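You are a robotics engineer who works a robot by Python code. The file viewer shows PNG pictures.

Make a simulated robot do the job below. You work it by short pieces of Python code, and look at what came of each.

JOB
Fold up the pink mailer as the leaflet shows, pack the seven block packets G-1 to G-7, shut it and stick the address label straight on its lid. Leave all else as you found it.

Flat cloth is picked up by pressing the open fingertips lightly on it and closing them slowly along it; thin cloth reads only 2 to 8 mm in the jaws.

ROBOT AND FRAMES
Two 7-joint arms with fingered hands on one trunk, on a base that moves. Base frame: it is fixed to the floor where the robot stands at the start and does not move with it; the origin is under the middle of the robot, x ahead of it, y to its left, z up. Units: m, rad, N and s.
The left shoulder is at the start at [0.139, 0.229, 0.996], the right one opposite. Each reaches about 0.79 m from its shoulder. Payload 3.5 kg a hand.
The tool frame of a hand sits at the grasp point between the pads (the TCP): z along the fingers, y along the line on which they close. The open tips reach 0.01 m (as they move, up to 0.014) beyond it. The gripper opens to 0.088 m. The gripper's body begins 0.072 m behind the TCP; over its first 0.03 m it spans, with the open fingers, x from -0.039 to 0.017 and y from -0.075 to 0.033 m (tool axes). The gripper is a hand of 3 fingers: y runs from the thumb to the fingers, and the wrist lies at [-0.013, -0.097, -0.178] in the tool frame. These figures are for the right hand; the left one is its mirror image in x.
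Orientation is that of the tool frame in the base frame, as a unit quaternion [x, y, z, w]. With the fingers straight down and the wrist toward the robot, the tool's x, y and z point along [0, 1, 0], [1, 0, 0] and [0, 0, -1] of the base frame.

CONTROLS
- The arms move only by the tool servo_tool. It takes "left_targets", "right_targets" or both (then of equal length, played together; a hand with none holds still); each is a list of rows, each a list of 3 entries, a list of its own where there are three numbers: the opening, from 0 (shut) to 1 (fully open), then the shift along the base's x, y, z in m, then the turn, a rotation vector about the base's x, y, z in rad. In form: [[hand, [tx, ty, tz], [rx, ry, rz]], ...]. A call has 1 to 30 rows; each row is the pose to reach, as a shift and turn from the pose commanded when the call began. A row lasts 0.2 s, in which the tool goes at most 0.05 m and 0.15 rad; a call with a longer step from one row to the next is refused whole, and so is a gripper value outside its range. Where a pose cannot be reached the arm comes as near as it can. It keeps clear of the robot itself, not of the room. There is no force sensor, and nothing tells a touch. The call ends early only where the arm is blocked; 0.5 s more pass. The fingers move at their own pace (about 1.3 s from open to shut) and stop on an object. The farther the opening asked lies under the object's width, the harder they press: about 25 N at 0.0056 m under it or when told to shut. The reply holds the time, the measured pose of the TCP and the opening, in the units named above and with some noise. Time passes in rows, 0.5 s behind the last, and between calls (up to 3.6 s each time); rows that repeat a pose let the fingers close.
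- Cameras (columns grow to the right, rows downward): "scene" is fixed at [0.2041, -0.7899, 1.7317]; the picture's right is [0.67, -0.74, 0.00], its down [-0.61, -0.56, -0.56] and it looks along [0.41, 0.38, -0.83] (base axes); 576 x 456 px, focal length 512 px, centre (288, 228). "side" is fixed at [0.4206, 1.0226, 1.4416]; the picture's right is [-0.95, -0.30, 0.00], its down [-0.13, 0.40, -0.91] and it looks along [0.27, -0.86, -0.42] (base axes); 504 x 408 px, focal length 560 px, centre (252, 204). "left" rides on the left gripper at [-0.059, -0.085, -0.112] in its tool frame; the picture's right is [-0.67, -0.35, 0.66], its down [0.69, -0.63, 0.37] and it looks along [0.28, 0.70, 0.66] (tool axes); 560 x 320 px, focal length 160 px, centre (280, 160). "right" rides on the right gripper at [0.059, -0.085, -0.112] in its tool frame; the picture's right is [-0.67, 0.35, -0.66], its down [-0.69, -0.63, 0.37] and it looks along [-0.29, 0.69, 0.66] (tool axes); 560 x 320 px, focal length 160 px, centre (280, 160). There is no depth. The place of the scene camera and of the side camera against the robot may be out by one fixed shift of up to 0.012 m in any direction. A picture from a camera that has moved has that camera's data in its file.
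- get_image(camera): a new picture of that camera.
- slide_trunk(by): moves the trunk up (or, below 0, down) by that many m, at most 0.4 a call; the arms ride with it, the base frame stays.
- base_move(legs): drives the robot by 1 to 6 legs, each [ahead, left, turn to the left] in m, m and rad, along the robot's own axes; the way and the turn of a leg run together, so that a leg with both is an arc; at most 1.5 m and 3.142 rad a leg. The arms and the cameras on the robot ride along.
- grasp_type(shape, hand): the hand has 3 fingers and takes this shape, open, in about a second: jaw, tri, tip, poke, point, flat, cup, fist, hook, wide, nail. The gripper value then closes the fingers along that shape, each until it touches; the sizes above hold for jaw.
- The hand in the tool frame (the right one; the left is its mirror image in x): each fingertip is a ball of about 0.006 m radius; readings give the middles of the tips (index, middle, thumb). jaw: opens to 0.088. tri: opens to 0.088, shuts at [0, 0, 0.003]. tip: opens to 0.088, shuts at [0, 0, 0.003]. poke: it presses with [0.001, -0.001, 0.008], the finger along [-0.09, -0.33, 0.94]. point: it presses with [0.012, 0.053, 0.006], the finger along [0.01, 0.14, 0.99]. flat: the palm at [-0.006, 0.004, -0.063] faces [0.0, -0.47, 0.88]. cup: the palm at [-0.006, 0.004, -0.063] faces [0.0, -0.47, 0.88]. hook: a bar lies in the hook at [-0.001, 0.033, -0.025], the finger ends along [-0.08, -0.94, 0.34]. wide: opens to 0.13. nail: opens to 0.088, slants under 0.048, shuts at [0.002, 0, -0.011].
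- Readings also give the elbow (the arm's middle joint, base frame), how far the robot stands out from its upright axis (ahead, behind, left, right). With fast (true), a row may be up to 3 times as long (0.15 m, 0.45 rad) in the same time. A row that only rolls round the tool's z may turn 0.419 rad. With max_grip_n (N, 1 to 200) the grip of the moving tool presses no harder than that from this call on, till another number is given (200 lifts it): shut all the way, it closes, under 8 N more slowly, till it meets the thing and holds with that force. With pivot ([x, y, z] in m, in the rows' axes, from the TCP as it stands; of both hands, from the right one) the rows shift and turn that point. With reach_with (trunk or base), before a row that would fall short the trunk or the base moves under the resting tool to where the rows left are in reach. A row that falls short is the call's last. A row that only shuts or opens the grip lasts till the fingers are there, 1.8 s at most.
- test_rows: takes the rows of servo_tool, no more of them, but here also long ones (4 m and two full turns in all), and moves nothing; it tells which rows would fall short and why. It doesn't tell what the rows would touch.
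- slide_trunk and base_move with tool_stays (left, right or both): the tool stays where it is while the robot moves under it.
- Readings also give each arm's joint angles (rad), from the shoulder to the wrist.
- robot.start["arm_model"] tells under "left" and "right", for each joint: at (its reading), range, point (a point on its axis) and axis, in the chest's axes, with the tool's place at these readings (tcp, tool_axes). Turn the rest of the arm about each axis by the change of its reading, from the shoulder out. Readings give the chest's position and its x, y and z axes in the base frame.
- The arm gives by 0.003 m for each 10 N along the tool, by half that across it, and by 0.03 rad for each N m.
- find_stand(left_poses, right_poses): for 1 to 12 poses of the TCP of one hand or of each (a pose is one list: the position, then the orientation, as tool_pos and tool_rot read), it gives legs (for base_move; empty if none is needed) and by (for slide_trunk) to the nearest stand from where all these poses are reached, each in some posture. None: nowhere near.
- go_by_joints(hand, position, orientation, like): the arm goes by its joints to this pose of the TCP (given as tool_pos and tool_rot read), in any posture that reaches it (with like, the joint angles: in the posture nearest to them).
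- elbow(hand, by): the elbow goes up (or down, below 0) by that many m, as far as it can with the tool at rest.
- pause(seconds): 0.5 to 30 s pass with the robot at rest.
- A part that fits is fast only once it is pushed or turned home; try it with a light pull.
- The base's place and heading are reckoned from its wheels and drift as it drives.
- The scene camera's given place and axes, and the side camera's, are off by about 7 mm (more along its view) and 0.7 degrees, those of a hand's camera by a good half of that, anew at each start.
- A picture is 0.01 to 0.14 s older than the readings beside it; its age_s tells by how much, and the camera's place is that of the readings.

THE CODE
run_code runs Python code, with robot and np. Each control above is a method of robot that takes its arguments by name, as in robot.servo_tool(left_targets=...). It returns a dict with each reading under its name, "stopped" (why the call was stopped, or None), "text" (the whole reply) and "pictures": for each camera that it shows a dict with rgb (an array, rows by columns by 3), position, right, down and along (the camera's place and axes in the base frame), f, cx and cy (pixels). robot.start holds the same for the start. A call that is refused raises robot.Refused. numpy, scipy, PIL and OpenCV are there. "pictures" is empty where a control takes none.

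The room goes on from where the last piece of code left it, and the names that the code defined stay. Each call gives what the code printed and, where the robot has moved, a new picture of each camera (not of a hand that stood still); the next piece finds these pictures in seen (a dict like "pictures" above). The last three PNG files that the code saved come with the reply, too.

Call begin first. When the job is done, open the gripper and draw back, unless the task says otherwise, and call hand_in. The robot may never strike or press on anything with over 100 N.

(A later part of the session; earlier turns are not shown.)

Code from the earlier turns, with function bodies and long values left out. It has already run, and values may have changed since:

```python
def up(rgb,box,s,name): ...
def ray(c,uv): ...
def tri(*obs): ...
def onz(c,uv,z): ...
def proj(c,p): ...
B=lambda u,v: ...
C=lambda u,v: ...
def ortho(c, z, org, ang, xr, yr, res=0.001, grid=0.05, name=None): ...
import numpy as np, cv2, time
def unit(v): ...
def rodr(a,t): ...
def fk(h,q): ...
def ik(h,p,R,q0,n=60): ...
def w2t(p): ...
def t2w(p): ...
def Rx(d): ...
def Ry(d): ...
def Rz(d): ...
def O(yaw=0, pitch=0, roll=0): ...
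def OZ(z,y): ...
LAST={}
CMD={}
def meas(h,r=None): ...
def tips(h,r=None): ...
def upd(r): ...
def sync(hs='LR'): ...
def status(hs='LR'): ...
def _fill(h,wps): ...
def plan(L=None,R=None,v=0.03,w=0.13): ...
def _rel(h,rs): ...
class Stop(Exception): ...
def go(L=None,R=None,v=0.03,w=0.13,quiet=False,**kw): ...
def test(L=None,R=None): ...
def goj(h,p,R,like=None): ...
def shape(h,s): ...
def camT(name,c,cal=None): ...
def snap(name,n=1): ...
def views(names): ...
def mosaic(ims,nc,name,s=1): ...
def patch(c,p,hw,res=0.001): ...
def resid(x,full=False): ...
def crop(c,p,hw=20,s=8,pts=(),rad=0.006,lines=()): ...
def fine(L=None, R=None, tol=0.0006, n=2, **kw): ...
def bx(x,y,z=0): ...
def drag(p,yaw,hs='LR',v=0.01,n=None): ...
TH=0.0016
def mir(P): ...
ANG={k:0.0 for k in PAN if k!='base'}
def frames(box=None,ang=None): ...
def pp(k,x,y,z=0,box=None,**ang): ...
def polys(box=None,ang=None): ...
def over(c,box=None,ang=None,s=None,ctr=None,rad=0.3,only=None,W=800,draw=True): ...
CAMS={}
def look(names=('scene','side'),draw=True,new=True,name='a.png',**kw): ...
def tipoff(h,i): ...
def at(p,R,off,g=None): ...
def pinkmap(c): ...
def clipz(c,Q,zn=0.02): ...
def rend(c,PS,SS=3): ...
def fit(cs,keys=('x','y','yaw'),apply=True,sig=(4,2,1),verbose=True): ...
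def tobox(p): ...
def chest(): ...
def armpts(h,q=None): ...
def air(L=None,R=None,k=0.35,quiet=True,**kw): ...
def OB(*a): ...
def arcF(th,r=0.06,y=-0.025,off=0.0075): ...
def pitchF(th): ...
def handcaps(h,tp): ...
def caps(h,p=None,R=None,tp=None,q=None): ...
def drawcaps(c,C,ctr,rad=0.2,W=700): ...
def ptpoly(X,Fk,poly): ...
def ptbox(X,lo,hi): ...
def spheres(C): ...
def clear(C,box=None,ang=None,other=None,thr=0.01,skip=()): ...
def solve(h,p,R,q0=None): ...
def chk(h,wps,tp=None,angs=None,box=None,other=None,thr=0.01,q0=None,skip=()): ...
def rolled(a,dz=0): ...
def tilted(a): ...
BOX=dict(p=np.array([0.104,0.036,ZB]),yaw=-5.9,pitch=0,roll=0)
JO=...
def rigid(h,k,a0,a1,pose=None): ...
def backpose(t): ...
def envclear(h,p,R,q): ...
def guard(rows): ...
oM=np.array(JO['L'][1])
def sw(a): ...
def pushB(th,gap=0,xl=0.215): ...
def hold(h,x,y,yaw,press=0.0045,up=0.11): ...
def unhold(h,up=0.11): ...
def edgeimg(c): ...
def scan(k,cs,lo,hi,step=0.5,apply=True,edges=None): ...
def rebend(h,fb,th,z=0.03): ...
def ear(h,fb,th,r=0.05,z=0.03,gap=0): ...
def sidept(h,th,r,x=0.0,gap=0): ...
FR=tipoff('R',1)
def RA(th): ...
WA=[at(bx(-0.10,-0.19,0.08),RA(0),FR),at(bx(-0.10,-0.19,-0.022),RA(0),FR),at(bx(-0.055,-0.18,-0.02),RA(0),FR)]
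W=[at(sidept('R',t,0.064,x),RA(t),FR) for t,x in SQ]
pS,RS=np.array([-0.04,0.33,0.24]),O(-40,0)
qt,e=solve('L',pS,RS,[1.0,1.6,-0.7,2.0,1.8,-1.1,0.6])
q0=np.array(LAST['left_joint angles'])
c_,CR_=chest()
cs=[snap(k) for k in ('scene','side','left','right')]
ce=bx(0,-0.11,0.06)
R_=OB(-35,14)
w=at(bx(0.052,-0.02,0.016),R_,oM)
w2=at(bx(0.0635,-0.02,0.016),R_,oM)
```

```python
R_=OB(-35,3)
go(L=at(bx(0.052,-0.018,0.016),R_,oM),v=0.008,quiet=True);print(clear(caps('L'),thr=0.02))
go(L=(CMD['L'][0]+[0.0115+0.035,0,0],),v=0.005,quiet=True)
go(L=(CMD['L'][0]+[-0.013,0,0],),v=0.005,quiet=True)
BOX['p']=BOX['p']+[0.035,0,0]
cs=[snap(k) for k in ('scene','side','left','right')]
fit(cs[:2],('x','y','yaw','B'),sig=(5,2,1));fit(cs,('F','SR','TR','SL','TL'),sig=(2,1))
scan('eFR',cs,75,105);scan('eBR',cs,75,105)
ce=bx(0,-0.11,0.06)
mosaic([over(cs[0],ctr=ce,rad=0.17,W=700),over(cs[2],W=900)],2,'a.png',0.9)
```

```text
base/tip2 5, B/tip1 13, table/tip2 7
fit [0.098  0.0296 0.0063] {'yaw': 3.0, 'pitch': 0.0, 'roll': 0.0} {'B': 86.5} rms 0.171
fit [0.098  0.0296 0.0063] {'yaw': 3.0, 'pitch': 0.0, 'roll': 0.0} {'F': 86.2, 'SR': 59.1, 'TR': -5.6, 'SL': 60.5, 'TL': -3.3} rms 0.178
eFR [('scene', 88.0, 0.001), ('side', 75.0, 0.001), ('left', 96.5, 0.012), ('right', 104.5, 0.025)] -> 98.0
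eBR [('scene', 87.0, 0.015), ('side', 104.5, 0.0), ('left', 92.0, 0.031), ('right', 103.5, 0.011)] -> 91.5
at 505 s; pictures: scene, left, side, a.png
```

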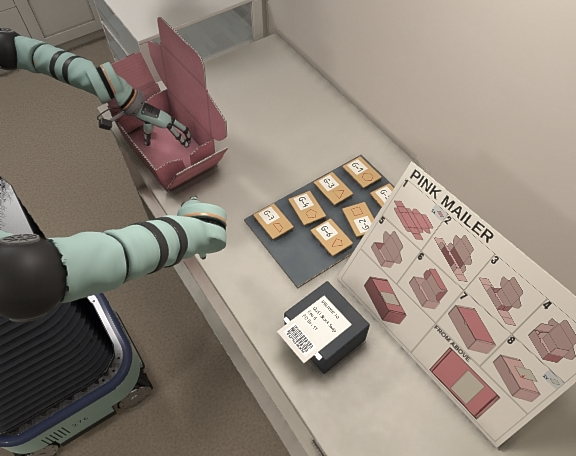

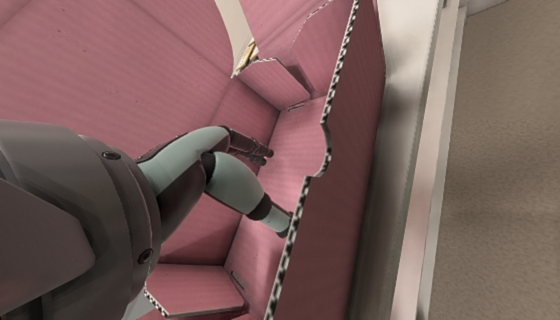

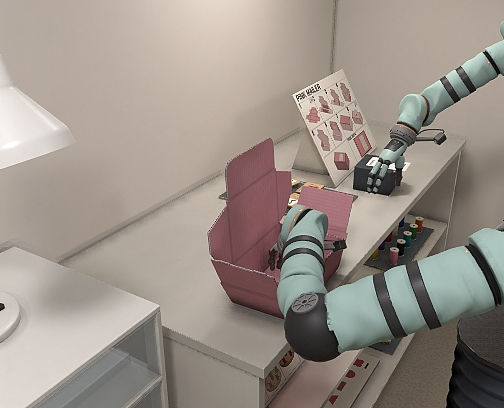

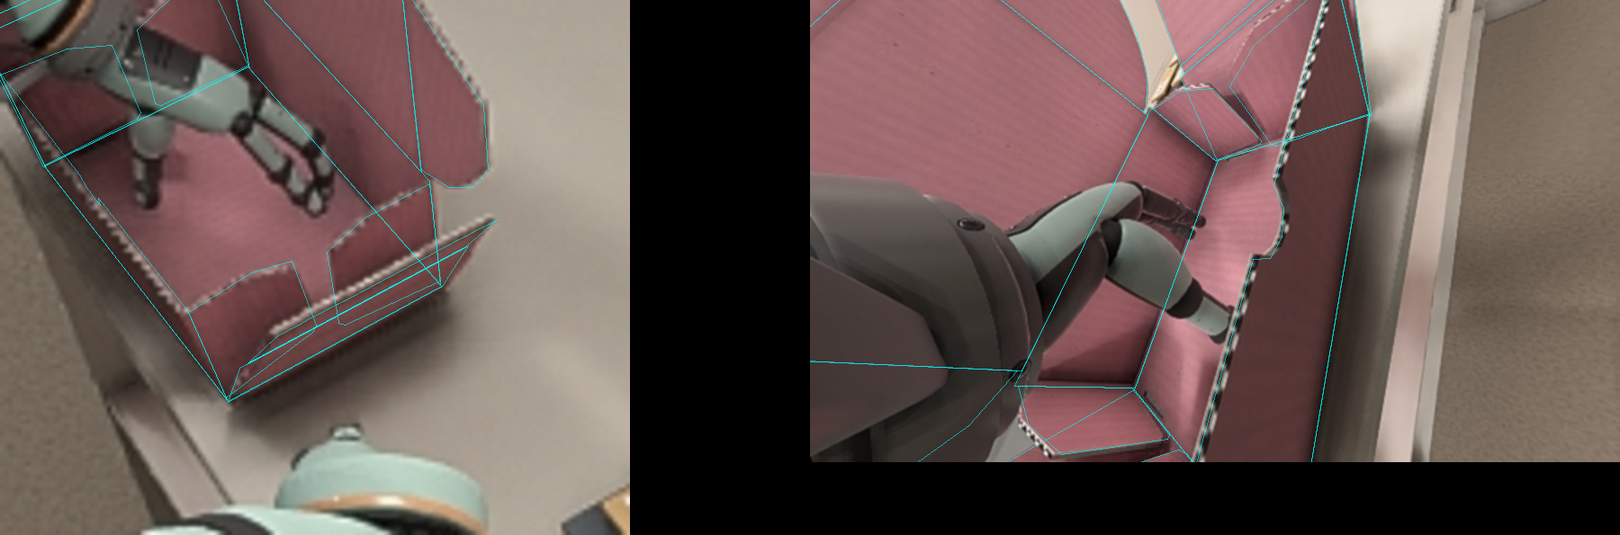

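```python
ANG.update(eFR=91,eBR=91,eFL=91,eBL=91,TR=0,TL=0)
def rollang(h,th,phi): return {'S'+h:th,'T'+h:min(phi*0.6,90),'I'+h:phi-min(phi*0.6,90)}
def rollpose(h,th,phi,x=0.0,gap=0):
    s=1 if h=='L' else -1
    r=np.interp(phi,[90,180],[0.055,0.046])
    Fp=tobox(pp('I'+h,0,s*(0.202+r),-(TH/2+0.0062+gap),**rollang(h,th,phi)));Fv=np.array([abs(Fp[1]),Fp[2]])
    Tv=np.array([0.119,np.interp(phi,[100,170],[0.046,0.037])])
    d=Tv-Fv;dist=np.linalg.norm(d);pit=np.degrees(np.arctan2(-d[1],d[0]))
    if phi<60:
        pit=50;dist=0.0995
    elif phi<75:
        k=(phi-60)/15;pit=50*(1-k)+pit*k;dist=min(0.0995,dist+0.004*(1-k))
    g=float(np.clip((dist-0.012)/0.088,0,1))
    R_=OB(-s*90,pit)
    return at(bx(x,s*Fv[0],Fv[1]),R_,[-s*-0.002,dist/2,0.0025],g)
def tpg(h,g):
    y=(0.012+0.088*g)/2;m=1 if h=='R' else -1
    return [[0.005*m,y,0.002],[-0.0095*m,y,0.003],[0,-y,0.002]]
RH=OB(-25,1.5);pH=bx(0.002,0.032,0.008);qL,e=solve('L',pH,RH);OL=caps('L',pH,RH,JO['L'],qL);print(clear(OL,thr=0.02))
SQ=[(58,0),(75,0),(90,0),(90,30),(90,55),(90,65),(90,75),(90,90),(90,110),(90,130),(90,150),(90,165),(90,180)]
q=LAST['right_joint angles']
for th,ph in SQ:
    w=rollpose('R',th,ph);q,e=solve('R',w[0],w[1],q);a=rollang('R',th,ph)
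    print(th,ph,round(w[2],2),tobox(w[0]).round(3),'%.0f'%(e*1000),q.round(1),clear(caps('R',w[0],w[1],tpg('R',w[2]),q),ang=a,other=OL,thr=0.012,skip=('eFR','eBR')),'| L:',clear(OL,ang=a,thr=0.02,skip=('base','table','F','B')))
```

```text
base/tip2 -1, B/tip1 12, table/tip2 1
58 0 0.99 [-0.002 -0.229  0.083] 0 [ 1.4  0.9 -1.9  0.9 -0.1  1.8  0.4] IR/tip1 -1 | L: 
75 0 0.99 [-0.002 -0.19   0.102] 0 [ 1.5  1.  -1.9  1.   0.   1.6  0.5] IR/tip1 -1 | L: 
90 0 0.99 [-0.002 -0.153  0.108] 0 [ 1.6  0.9 -1.9  1.1  0.1  1.5  0.5] IR/tip1 -1 | L: 
90 30 0.99 [-0.002 -0.122  0.104] 0 [ 1.6  0.9 -1.9  1.2  0.1  1.4  0.5] IR/tip1 -1 | L: 
90 55 0.99 [-0.002 -0.101  0.09 ] 0 [ 1.5  0.8 -1.9  1.1  0.2  1.3  0.5] SR/tip2 11, IR/tip1 -1 | L: 
90 65 0.95 [-0.002 -0.093  0.083] 0 [ 1.5  0.8 -1.9  1.1  0.2  1.3  0.5] SR/tip2 2, IR/tip1 -1 | L: 
90 75 0.88 [-0.002 -0.089  0.079] 0 [ 1.6  0.8 -1.9  1.2  0.2  1.2  0.6] SR/tip2 -1, IR/tip1 -1 | L: 
90 90 0.81 [-0.002 -0.087  0.072] 0 [ 1.7  0.8 -2.   1.2  0.2  1.1  0.7] SR/tip2 -1, IR/tip1 -1 | L: 
90 110 0.68 [-0.002 -0.087  0.062] 0 [ 1.8  0.8 -2.1  1.3  0.1  0.9  0.8] SR/tip2 -1, IR/tip1 -1 | L: 
90 130 0.54 [-0.002 -0.091  0.052] 0 [ 1.9  0.7 -2.2  1.3  0.1  0.9  0.9] SR/tip2 -1, IR/tip1 -1 | L: 
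90 150 0.37 [-0.002 -0.097  0.044] 0 [ 2.   0.7 -2.3  1.3  0.1  0.8  1.1] SR/tip2 -1, TR/thb 10, IR/tip1 -1 | L: 
90 165 0.24 [-0.002 -0.103  0.041] 0 [ 2.   0.6 -2.4  1.3  0.1  0.8  1.1] SR/tip2 -1, TR/thb 10, IR/tip1 -1 | L: 
90 180 0.1 [-0.002 -0.108  0.039] 0 [ 2.   0.6 -2.4  1.3  0.   0.8  1.1] SR/tip2 -1, TR/thb 11, IR/tip1 -1 | L:
at 505 s; pictures: none, as the robot has not moved
```

```python
import inspect
status()
print(BOX,ANG)
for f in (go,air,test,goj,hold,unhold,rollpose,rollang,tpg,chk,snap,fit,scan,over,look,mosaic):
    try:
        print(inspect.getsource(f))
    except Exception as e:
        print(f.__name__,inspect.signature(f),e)
```

```text
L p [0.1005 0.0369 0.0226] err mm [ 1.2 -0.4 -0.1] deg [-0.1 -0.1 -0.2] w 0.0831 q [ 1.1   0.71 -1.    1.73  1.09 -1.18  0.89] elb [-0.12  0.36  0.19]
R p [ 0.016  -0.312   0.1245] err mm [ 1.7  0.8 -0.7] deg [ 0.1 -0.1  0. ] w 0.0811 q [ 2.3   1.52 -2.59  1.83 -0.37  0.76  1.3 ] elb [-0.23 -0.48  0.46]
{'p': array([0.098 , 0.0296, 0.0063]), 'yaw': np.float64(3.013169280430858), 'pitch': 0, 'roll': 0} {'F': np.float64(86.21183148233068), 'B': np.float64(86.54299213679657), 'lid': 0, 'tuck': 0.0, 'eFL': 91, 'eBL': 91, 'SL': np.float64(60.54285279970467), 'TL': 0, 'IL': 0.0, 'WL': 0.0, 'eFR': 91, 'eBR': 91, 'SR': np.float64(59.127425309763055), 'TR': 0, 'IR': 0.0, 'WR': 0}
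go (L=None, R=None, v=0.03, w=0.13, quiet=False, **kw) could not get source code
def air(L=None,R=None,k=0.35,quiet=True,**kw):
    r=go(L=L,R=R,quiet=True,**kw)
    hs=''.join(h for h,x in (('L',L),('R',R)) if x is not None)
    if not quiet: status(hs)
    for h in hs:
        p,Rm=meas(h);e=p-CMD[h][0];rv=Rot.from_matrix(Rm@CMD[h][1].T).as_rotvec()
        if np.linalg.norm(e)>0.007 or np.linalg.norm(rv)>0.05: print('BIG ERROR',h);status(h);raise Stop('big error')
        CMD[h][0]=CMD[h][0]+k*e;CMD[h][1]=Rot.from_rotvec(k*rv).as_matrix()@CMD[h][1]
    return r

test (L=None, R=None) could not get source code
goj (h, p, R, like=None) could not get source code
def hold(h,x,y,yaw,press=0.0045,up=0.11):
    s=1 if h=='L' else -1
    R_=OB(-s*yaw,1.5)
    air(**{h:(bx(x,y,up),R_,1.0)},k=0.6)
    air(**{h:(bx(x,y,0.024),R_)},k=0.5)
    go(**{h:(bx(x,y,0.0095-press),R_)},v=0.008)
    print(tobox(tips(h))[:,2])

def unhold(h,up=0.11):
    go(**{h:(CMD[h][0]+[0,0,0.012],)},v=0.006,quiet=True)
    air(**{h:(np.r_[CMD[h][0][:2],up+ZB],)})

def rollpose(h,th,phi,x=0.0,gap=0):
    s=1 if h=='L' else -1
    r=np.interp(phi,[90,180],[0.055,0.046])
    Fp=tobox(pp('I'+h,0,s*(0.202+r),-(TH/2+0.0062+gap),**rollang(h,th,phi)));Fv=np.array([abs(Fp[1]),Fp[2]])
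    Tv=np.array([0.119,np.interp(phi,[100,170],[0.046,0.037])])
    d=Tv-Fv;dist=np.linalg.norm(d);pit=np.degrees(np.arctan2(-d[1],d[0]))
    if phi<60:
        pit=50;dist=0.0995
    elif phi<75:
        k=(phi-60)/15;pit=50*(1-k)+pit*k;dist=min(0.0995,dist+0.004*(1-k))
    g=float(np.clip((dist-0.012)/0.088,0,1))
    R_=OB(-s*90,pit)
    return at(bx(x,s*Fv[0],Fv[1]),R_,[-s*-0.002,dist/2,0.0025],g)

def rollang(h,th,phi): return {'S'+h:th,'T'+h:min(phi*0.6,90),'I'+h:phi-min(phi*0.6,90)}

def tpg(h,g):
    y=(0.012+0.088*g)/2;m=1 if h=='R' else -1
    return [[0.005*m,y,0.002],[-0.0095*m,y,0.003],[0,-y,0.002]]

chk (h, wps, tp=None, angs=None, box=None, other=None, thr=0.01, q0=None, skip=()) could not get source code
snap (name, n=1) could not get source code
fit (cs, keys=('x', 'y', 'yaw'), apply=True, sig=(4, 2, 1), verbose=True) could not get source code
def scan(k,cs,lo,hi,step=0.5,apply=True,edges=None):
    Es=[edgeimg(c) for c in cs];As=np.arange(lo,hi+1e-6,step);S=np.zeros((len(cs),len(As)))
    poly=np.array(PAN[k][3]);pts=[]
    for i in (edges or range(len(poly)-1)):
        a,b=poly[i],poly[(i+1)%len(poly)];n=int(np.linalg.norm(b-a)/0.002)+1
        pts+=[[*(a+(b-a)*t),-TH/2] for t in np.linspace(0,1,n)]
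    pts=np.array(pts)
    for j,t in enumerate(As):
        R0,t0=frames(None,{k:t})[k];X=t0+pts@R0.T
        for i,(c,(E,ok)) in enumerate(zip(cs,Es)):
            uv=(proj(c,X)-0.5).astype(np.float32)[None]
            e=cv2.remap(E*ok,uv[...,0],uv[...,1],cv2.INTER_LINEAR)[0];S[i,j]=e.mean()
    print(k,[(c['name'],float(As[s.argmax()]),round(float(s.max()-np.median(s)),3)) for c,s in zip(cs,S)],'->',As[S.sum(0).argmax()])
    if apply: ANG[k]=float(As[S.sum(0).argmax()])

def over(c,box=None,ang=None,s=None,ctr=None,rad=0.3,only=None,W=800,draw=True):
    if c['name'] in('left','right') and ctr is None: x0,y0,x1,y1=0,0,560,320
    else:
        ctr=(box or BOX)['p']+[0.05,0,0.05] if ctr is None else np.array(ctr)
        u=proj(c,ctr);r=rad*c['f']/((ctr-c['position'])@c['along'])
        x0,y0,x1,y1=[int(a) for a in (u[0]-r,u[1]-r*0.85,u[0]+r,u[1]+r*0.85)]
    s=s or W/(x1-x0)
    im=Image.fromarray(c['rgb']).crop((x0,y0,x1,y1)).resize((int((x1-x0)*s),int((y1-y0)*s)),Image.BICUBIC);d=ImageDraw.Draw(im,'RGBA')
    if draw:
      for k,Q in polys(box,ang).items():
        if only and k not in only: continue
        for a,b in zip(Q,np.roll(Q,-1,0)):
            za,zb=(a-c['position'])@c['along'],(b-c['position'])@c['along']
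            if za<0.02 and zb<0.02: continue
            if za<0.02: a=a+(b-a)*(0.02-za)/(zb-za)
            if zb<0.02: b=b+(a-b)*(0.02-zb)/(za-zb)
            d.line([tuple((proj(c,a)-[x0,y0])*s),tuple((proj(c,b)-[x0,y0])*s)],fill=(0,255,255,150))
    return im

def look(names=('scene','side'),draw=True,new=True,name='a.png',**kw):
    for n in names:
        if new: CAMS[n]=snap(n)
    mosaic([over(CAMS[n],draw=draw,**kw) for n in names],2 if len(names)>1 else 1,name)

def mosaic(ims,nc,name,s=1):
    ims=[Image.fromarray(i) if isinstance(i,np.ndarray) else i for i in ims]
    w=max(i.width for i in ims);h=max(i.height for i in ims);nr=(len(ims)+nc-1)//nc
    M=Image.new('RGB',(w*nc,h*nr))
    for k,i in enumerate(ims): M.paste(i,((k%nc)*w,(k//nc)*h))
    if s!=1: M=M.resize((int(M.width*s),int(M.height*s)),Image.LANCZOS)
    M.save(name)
at 505 s; pictures: none, as the robot has not moved
```

```python
look()
seq=[(58,0),(75,0),(90,0),(90,30),(90,55),(90,65),(90,75),(90,90),(90,110),(90,130),(90,150),(90,165),(90,180)]
wps=[rollpose('R',58,0,gap=0.02)]+[rollpose('R',*s) for s in seq]
for s,w in zip([None]+seq,wps): print(s,tobox(w[0]).round(4),round(w[2],2),w[1][:,2].round(2))
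print(test(R=wps))
```

```text
None [-0.002  -0.2456  0.0722] 0.99 [-0.04  0.76 -0.64]
(58, 0) [-0.002  -0.2287  0.0828] 0.99 [-0.04  0.76 -0.64]
(75, 0) [-0.002  -0.1902  0.1017] 0.99 [-0.04  0.76 -0.64]
(90, 0) [-0.002  -0.1529  0.1085] 0.99 [-0.04  0.76 -0.64]
(90, 30) [-0.002  -0.1223  0.1043] 0.99 [-0.04  0.76 -0.64]
(90, 55) [-0.002  -0.101   0.0896] 0.99 [-0.04  0.76 -0.64]
(90, 65) [-0.002  -0.0931  0.0829] 0.95 [-0.04  0.77 -0.64]
(90, 75) [-0.002  -0.0891  0.0792] 0.88 [-0.04  0.7  -0.71]
(90, 90) [-0.002  -0.0866  0.0721] 0.81 [-0.03  0.58 -0.81]
(90, 110) [-0.002  -0.0872  0.0618] 0.68 [-0.02  0.41 -0.91]
(90, 130) [-0.002  -0.0909  0.052 ] 0.54 [-0.01  0.25 -0.97]
(90, 150) [-0.002  -0.097   0.0443] 0.37 [-0.01  0.1  -0.99]
(90, 165) [-0.002  -0.1026  0.0408] 0.24 [-0.    0.04 -1.  ]
(90, 180) [-0.002  -0.1085  0.0395] 0.1 [-0.  0. -1.]
every row is in reach
right fingertips at the last pose, as now bent (base frame): [[0.642, -0.022, 0.819], [0.656, -0.025, 0.818], [0.627, -0.121, 0.82]]
{'stopped': None, 'text': 'every row is in reach\nright fingertips at the last pose, as now bent (base frame): [[0.642, -0.022, 0.819], [0.656, -0.025, 0.818], [0.627, -0.121, 0.82]]', 'every row is in reach': '', 'right fingertips at the last pose, as now bent (base frame)': [[0.642, -0.022, 0.819], [0.656, -0.025, 0.818], [0.627, -0.121, 0.82]], 'pictures': {}}
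at 507 s; pictures: scene, side, a.png
```

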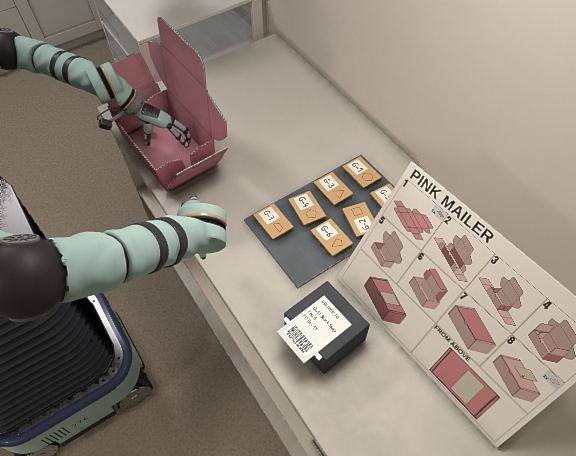

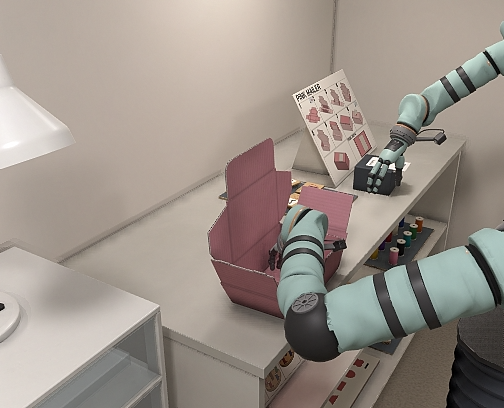

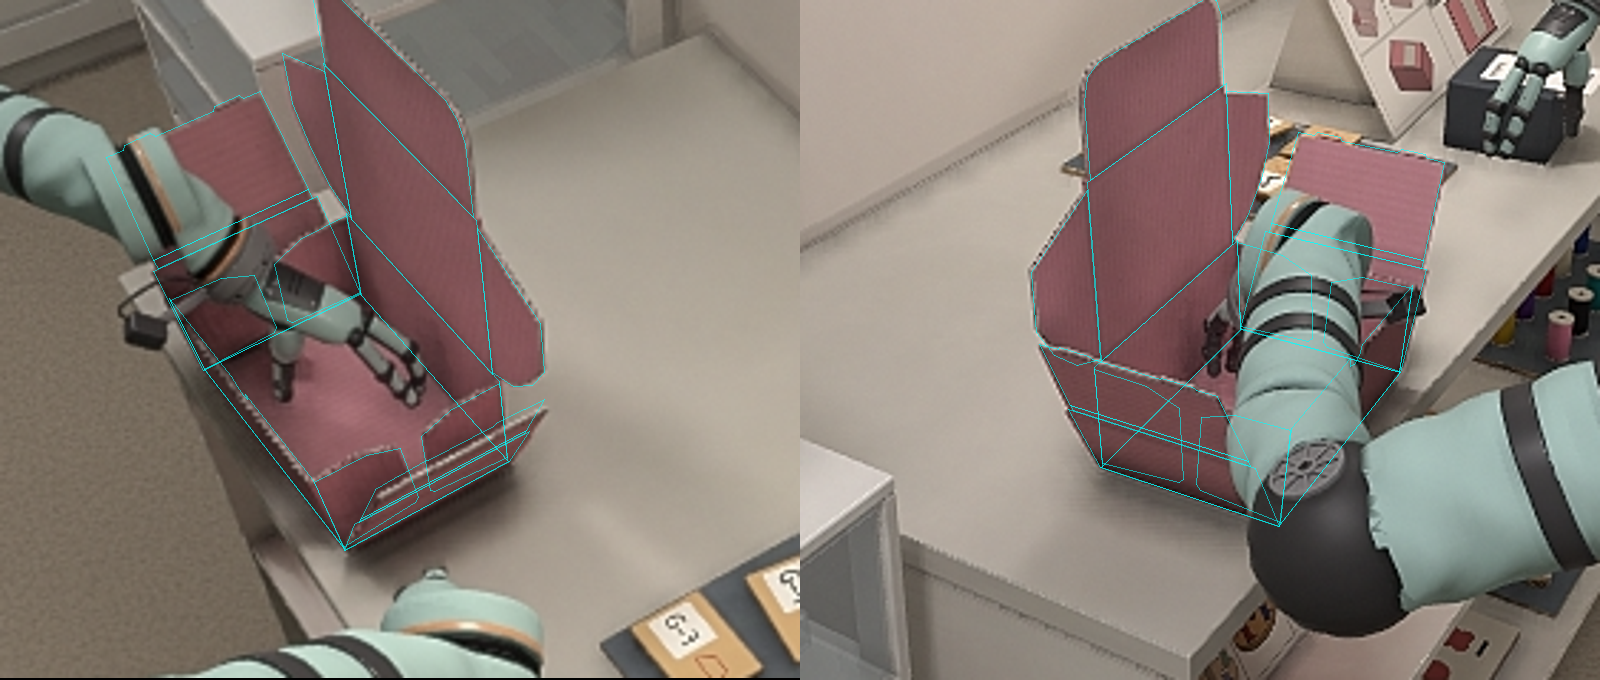

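```python
R_=OB(-25,1.5)
air(L=(bx(0.002,0.032,0.018),R_),k=0.6)
air(L=(bx(0.002,0.032,0.018),R_),k=0.5)
print(tobox(tips('L')).round(4))
go(L=(bx(0.002,0.032,0.005),R_),v=0.008)
print(tobox(tips('L')).round(4))
w0=rollpose('R',58,0,gap=0.05); w1=rollpose('R',58,0,gap=0.012)
print(tobox(w0[0]),tobox(w1[0]))
chk('R',[w0,w1])
```

```text
[[ 0.0454  0.0061  0.0188]
 [ 0.0525  0.0176  0.017 ]
 [-0.0424  0.0525  0.0172]]
L p [0.0978 0.061  0.0151] err mm [-0.5 -0.7  3.8] deg [-0.  -0.4  0. ] w 0.0832 q [ 1.05  0.71 -0.98  1.78  0.98 -1.38  1.24] elb [-0.14  0.36  0.18]
[[ 0.044   0.006   0.0083]
 [ 0.0501  0.019   0.0076]
 [-0.0438  0.0537  0.0061]]
[-0.002  -0.2711  0.0563] [-0.002  -0.2388  0.0764]
0  [ 1.3  0.8 -1.9  0.5 -0.2  2.1  0.2] 
1  [ 1.4  0.9 -1.9  0.8 -0.1  1.9  0.4]
at 512 s; pictures: scene, left, side
```

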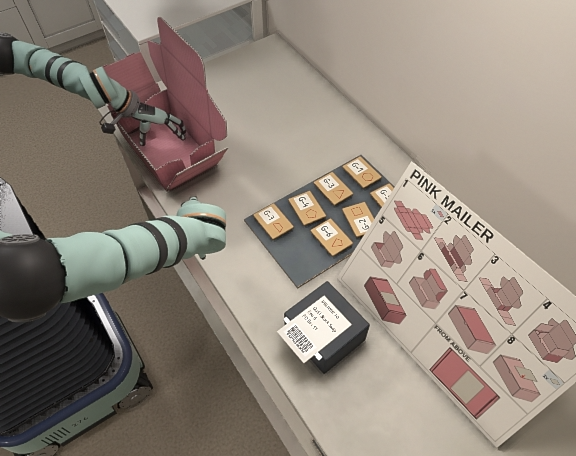

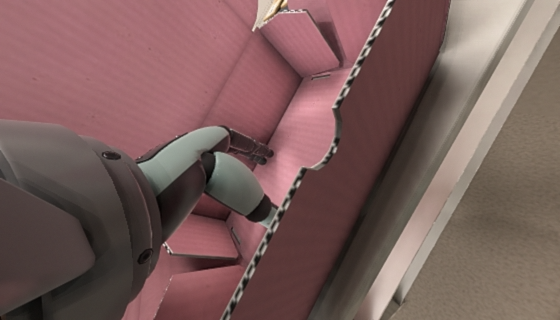

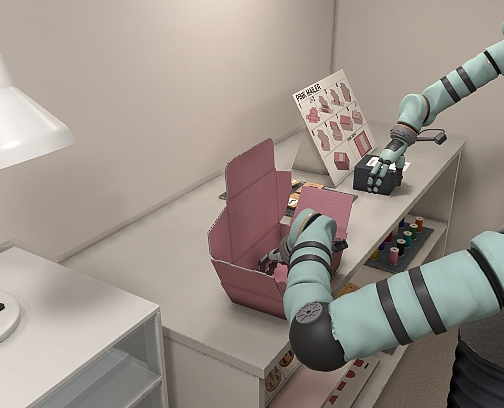

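```python
w0=rollpose('R',58,0,gap=0.035); w1=rollpose('R',58,0,gap=0.008)
air(R=w0,k=0.5,quiet=False)
air(R=w1,k=0.5,quiet=False)
go(R=[rollpose('R',*s) for s in [(66,0),(75,0),(83,0),(90,0)]],v=0.02)
ANG['SR']=90
look()
```

```text
R p [ 0.1108 -0.2269  0.0689] err mm [ 1.3  1.6 -1.6] deg [ 0.2  0.1 -0.2] w 0.0823 q [ 1.35  0.85 -1.85  0.66 -0.21  1.97  0.32] elb [-0.11 -0.39  0.26]
R p [ 0.1077 -0.2036  0.0837] err mm [-0.6  2.  -1.1] deg [ 0.   0.1 -0.1] w 0.0823 q [ 1.39  0.92 -1.83  0.84 -0.14  1.8   0.4 ] elb [-0.12 -0.4   0.28]
R p [ 0.1023 -0.1237  0.1142] err mm [-1.7 -0.6 -0.6] deg [-0.3 -0.2  0.3] w 0.0823 q [ 1.51  0.93 -1.83  1.13  0.03  1.46  0.53] elb [-0.1  -0.4   0.31]
at 519 s; pictures: scene, right, left, side, a.png
```

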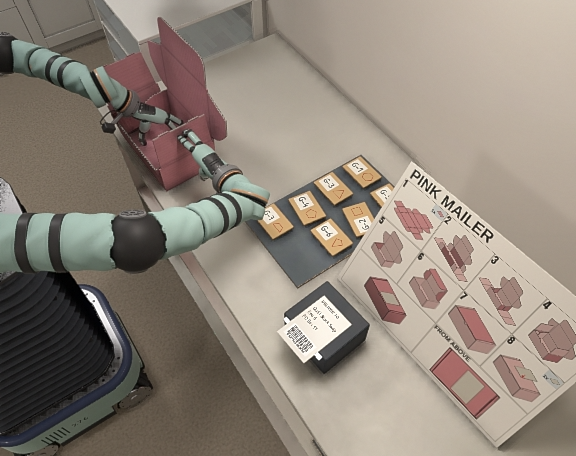

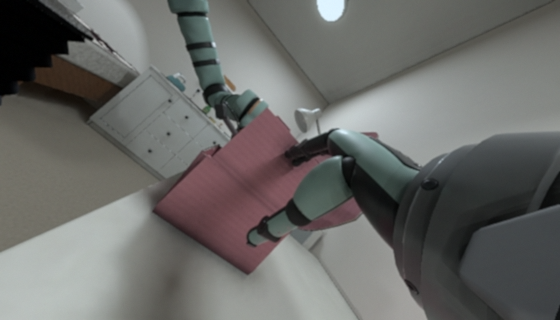

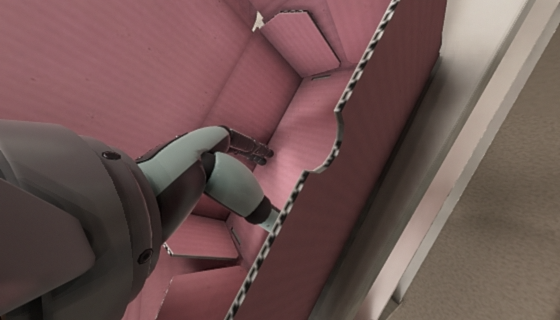

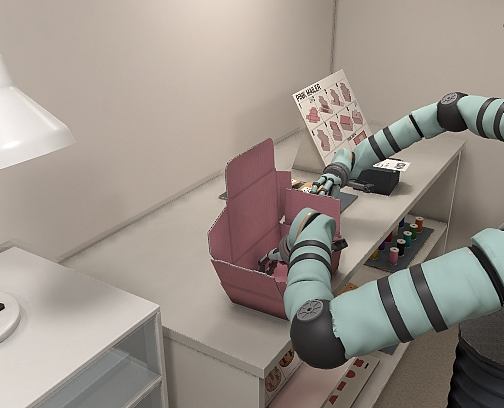

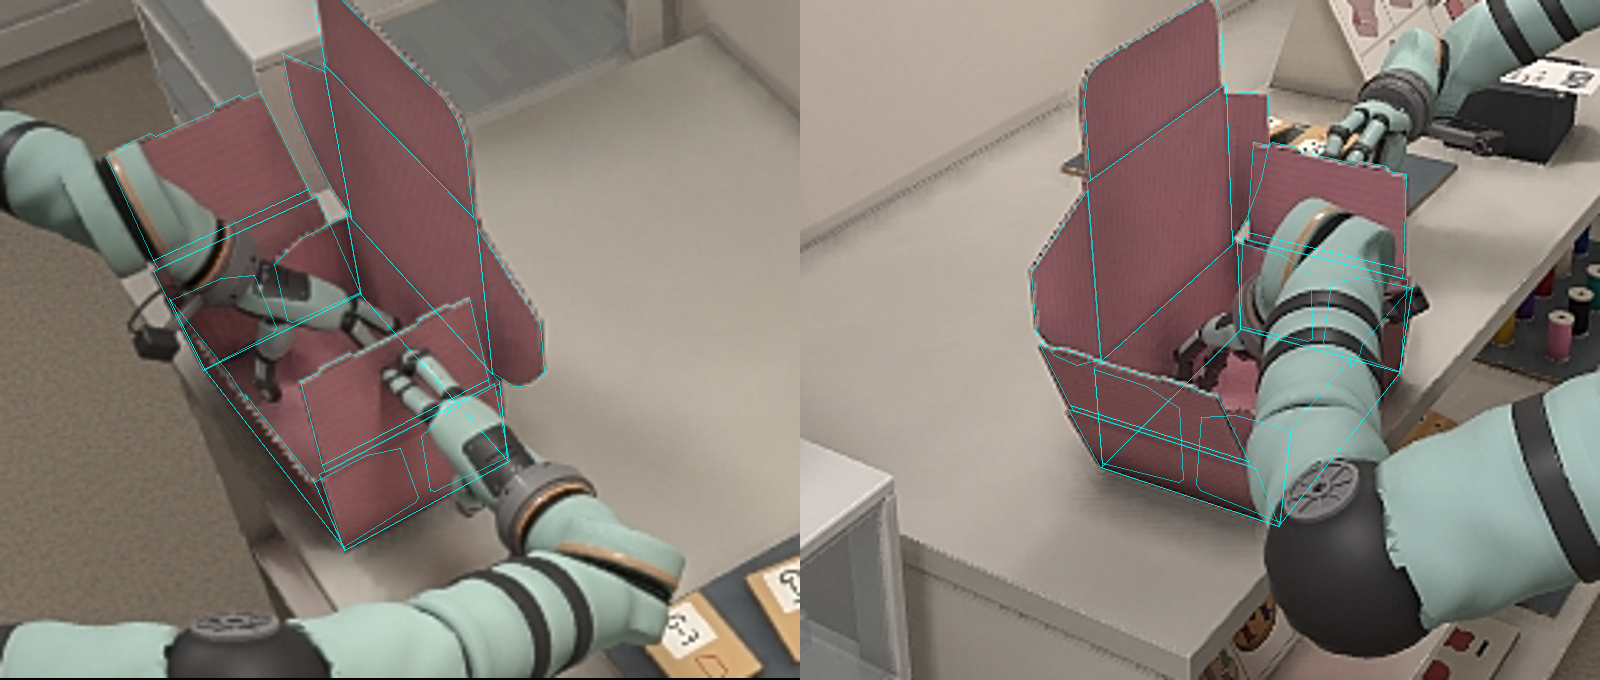

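```python
go(R=[rollpose('R',90,ph) for ph in (10,20,30,42,55,62)],v=0.015,max_grip_n=15)
ANG.update(rollang('R',90,62))
status()
look(rad=0.2)
```

```text
R p [ 0.1017 -0.0655  0.0924] err mm [0.7 0.2 1.3] deg [ 0.  -0.1  0.3] w 0.0832 q [ 1.48  0.81 -1.79  1.11  0.09  1.34  0.54] elb [-0.09 -0.37  0.29]
L p [0.098  0.0606 0.0155] err mm [-0.3 -1.1  4.2] deg [0.1 0.  0.1] w 0.0776 q [ 1.05  0.7  -0.98  1.76  0.98 -1.37  1.24] elb [-0.14  0.36  0.19]
R p [ 0.1017 -0.0655  0.0924] err mm [0.7 0.2 1.3] deg [ 0.  -0.1  0.3] w 0.0832 q [ 1.48  0.81 -1.79  1.11  0.09  1.34  0.54] elb [-0.09 -0.37  0.29]
at 523 s; pictures: scene, right, side, a.png
```

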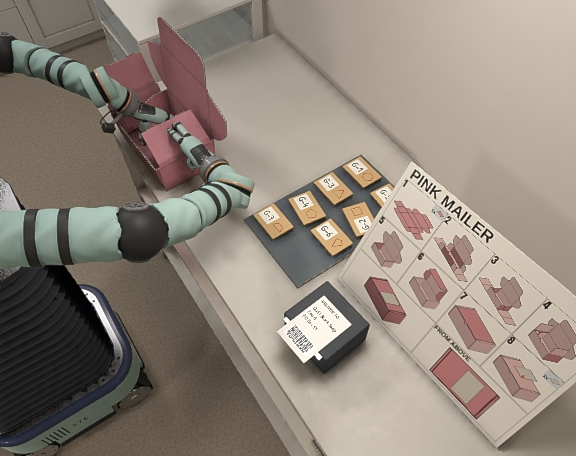

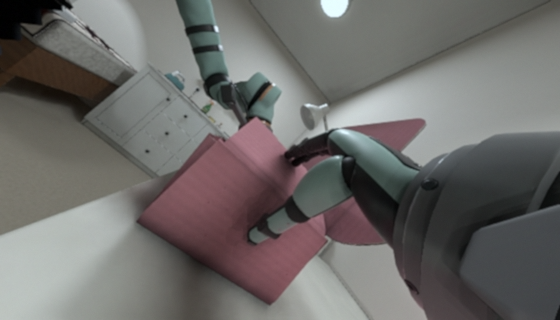

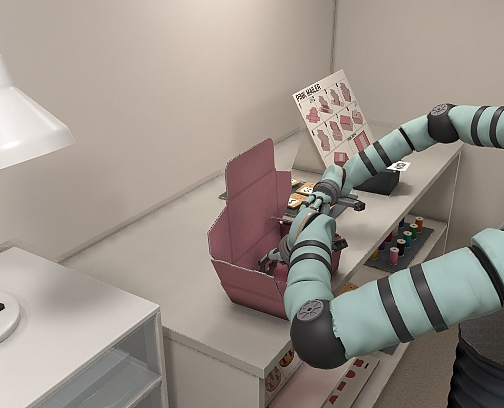

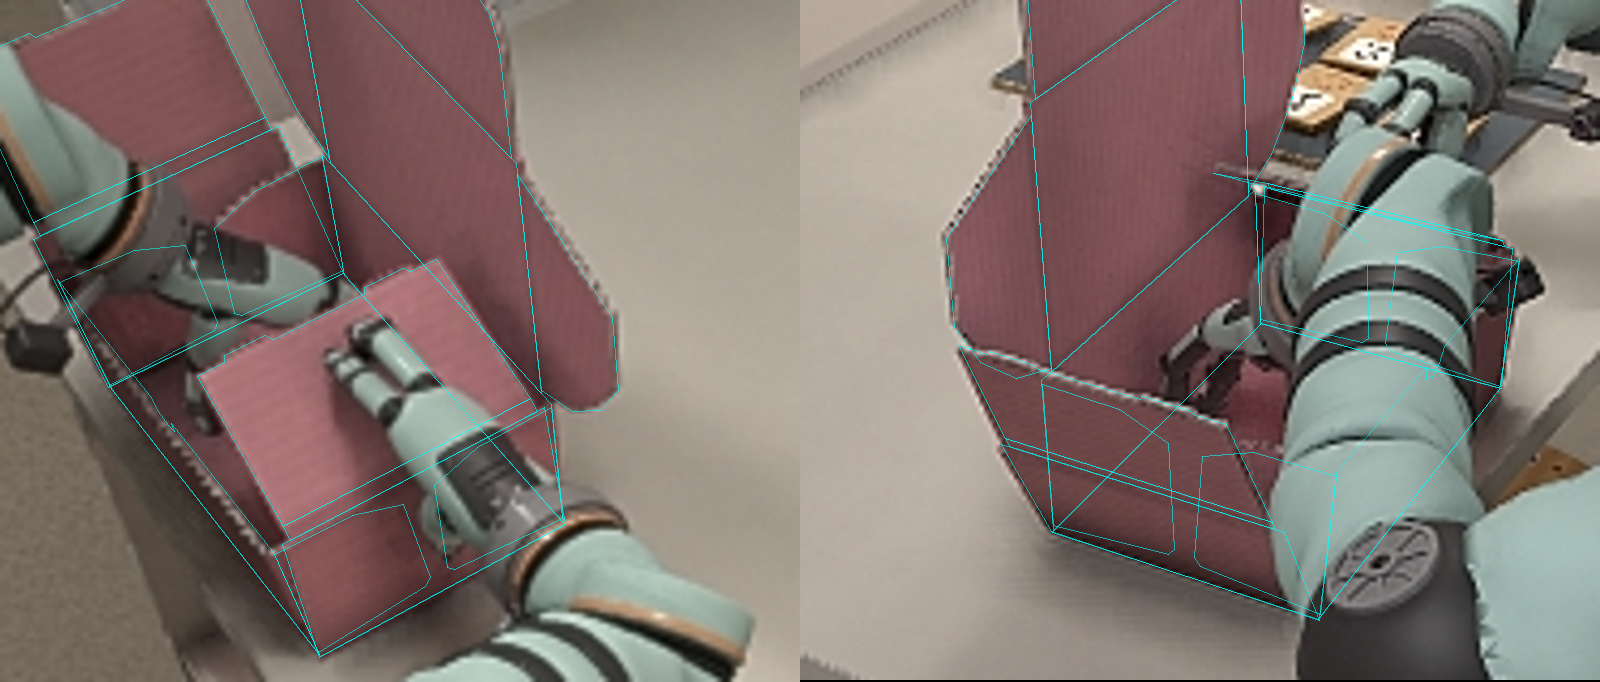

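```python
go(R=[rollpose('R',90,ph) for ph in (68,75,82,90,100,110,120)],v=0.012,w=0.08)
ANG.update(rollang('R',90,120))
status()
print(tobox(tips('R')).round(4))
look(('scene','side','left','right'),rad=0.2)
```

```text
R p [ 0.0997 -0.0598  0.0645] err mm [-0.9 -0.7  1.5] deg [ 0.3 -0.1  0.1] w 0.078 q [ 1.8   0.78 -2.1   1.29  0.04  0.88  0.93] elb [-0.08 -0.33  0.37]
L p [0.0992 0.061  0.015 ] err mm [ 0.9 -0.7  3.7] deg [ 0.1 -0.2  0.1] w 0.0778 q [ 1.05  0.7  -0.98  1.77  0.98 -1.37  1.24] elb [-0.13  0.36  0.19]
R p [ 0.0997 -0.0598  0.0645] err mm [-0.9 -0.7  1.5] deg [ 0.3 -0.1  0.1] w 0.078 q [ 1.8   0.78 -2.1   1.29  0.04  0.88  0.93] elb [-0.08 -0.33  0.37]
[[-0.0074 -0.0529  0.0661]
 [ 0.0053 -0.048   0.0691]
 [-0.003  -0.1236  0.0413]]
at 529 s; pictures: scene, right, side, a.png
```

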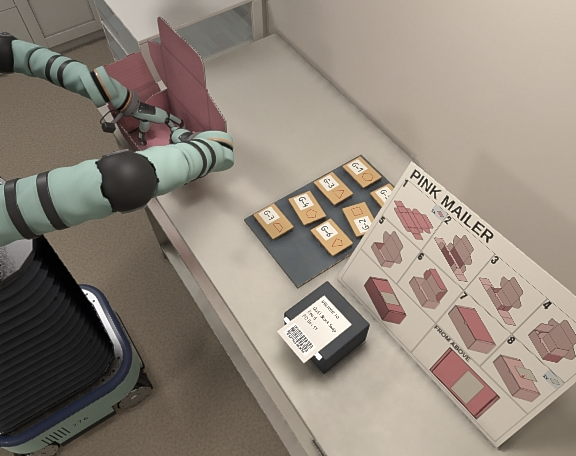

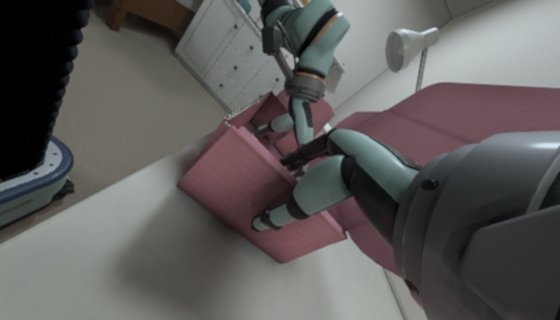

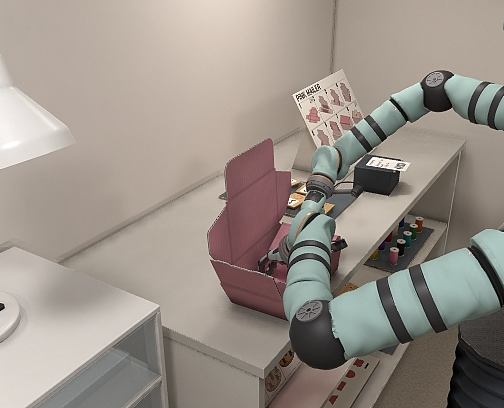

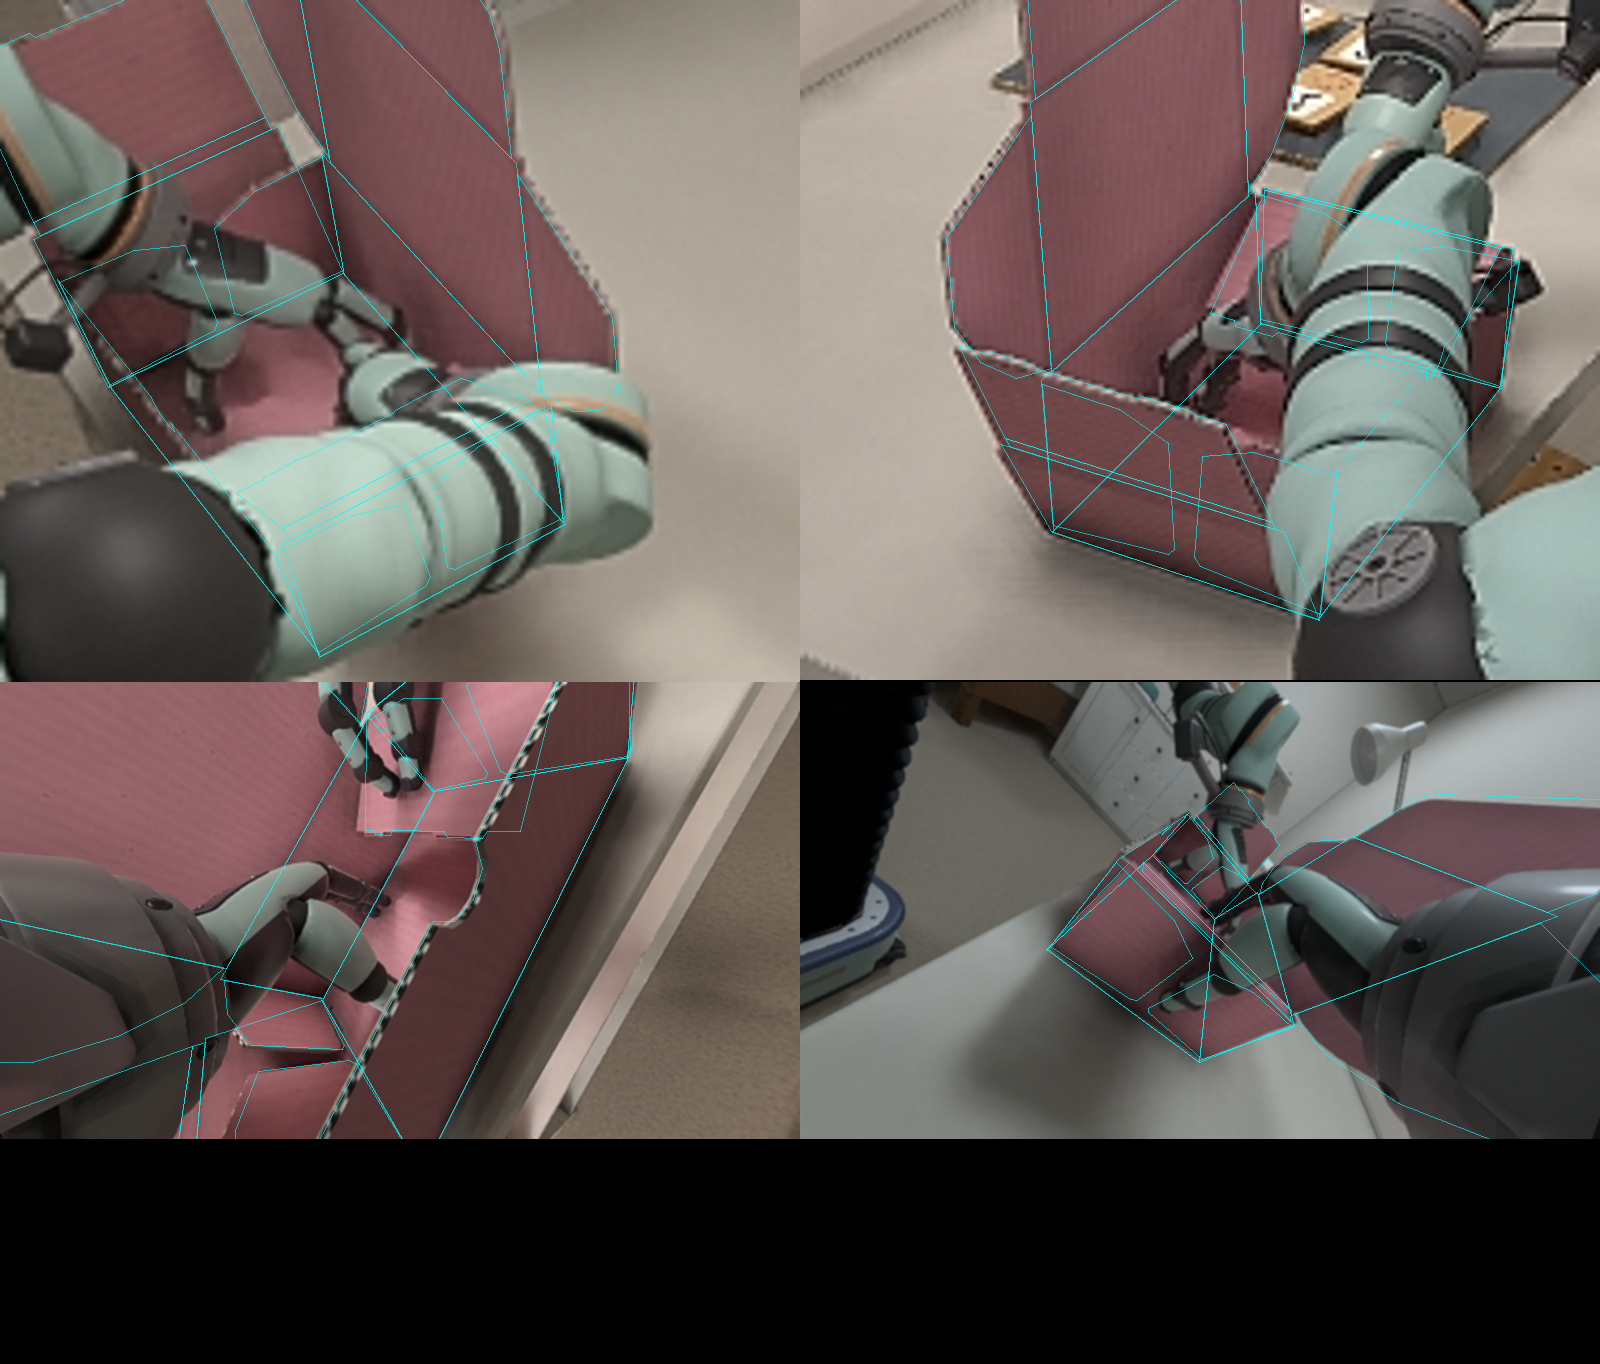

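```python
print(CMD['R'][2],CMD['L'][2])
print(LAST.keys() if isinstance(LAST,dict) else type(LAST))
print(LAST['text'] if 'text' in LAST else LAST)
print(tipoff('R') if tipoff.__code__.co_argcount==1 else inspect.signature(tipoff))
```

```text
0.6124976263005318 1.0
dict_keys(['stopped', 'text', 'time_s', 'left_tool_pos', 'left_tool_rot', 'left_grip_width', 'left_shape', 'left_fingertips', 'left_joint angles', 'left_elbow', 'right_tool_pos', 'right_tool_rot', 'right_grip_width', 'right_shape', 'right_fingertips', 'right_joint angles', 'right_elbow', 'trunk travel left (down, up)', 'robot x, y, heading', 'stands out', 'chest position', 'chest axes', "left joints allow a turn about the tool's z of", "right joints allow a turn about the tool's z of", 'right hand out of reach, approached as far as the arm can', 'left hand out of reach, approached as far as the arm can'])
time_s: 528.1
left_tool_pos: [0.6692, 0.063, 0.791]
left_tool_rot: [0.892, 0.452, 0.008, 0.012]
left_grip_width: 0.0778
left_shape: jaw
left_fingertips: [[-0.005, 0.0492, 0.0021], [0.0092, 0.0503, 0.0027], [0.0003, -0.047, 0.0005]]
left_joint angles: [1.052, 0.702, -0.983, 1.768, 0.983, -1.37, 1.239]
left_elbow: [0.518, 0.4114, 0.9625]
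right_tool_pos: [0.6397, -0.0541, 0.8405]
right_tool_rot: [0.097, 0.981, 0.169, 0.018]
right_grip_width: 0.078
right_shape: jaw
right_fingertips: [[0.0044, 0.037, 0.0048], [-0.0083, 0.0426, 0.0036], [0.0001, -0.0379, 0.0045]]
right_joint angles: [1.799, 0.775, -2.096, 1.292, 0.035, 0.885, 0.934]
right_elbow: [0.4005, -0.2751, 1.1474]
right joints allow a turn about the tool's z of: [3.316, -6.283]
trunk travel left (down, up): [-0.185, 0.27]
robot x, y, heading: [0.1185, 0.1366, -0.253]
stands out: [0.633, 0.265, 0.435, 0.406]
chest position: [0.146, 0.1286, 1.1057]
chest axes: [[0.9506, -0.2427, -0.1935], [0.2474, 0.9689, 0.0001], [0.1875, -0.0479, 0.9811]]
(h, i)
at 529 s; pictures: none, as the robot has not moved
```

```python
def rep(h):
    k='left' if h=='L' else 'right'
    print('g',round(CMD[h][2],2),'w',LAST[k+'_grip_width'],np.array(LAST[k+'_fingertips'])[:,1],tobox(tips(h))[:,1:].round(4).tolist())
for ph in (128,136):
    go(R=[rollpose('R',90,ph)],v=0.012,w=0.08);rep('R')
ANG.update(rollang('R',90,136))
CAMS['left']=snap('left');CAMS['right']=snap('right')
mosaic([over(CAMS['left'],ctr=bx(0,-0.08,0.04),rad=0.12),over(CAMS['right'],ctr=bx(0,-0.11,0.04),rad=0.12)],2,'a.png')
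```

```text
R p [ 0.1007 -0.0614  0.0594] err mm [ 0.  -0.6  0.2] deg [0.1 0.1 0. ] w 0.078 q [ 1.84  0.75 -2.14  1.3   0.02  0.85  0.99] elb [-0.08 -0.33  0.38]
g 0.55 w 0.078 [ 0.039   0.0426 -0.0379] [[-0.052, 0.0585], [-0.049, 0.0611], [-0.1263, 0.0386]]
R p [ 0.1018 -0.0637  0.0575] err mm [ 1.  -0.8  1.8] deg [-0.   0.1  0.2] w 0.078 q [ 1.88  0.73 -2.19  1.31 -0.    0.82  1.04] elb [-0.08 -0.32  0.39]
g 0.49 w 0.078 [ 0.039   0.0426 -0.0379] [[-0.0541, 0.054], [-0.0509, 0.0564], [-0.1296, 0.0391]]
at 533 s; pictures: scene, right, side, a.png
```

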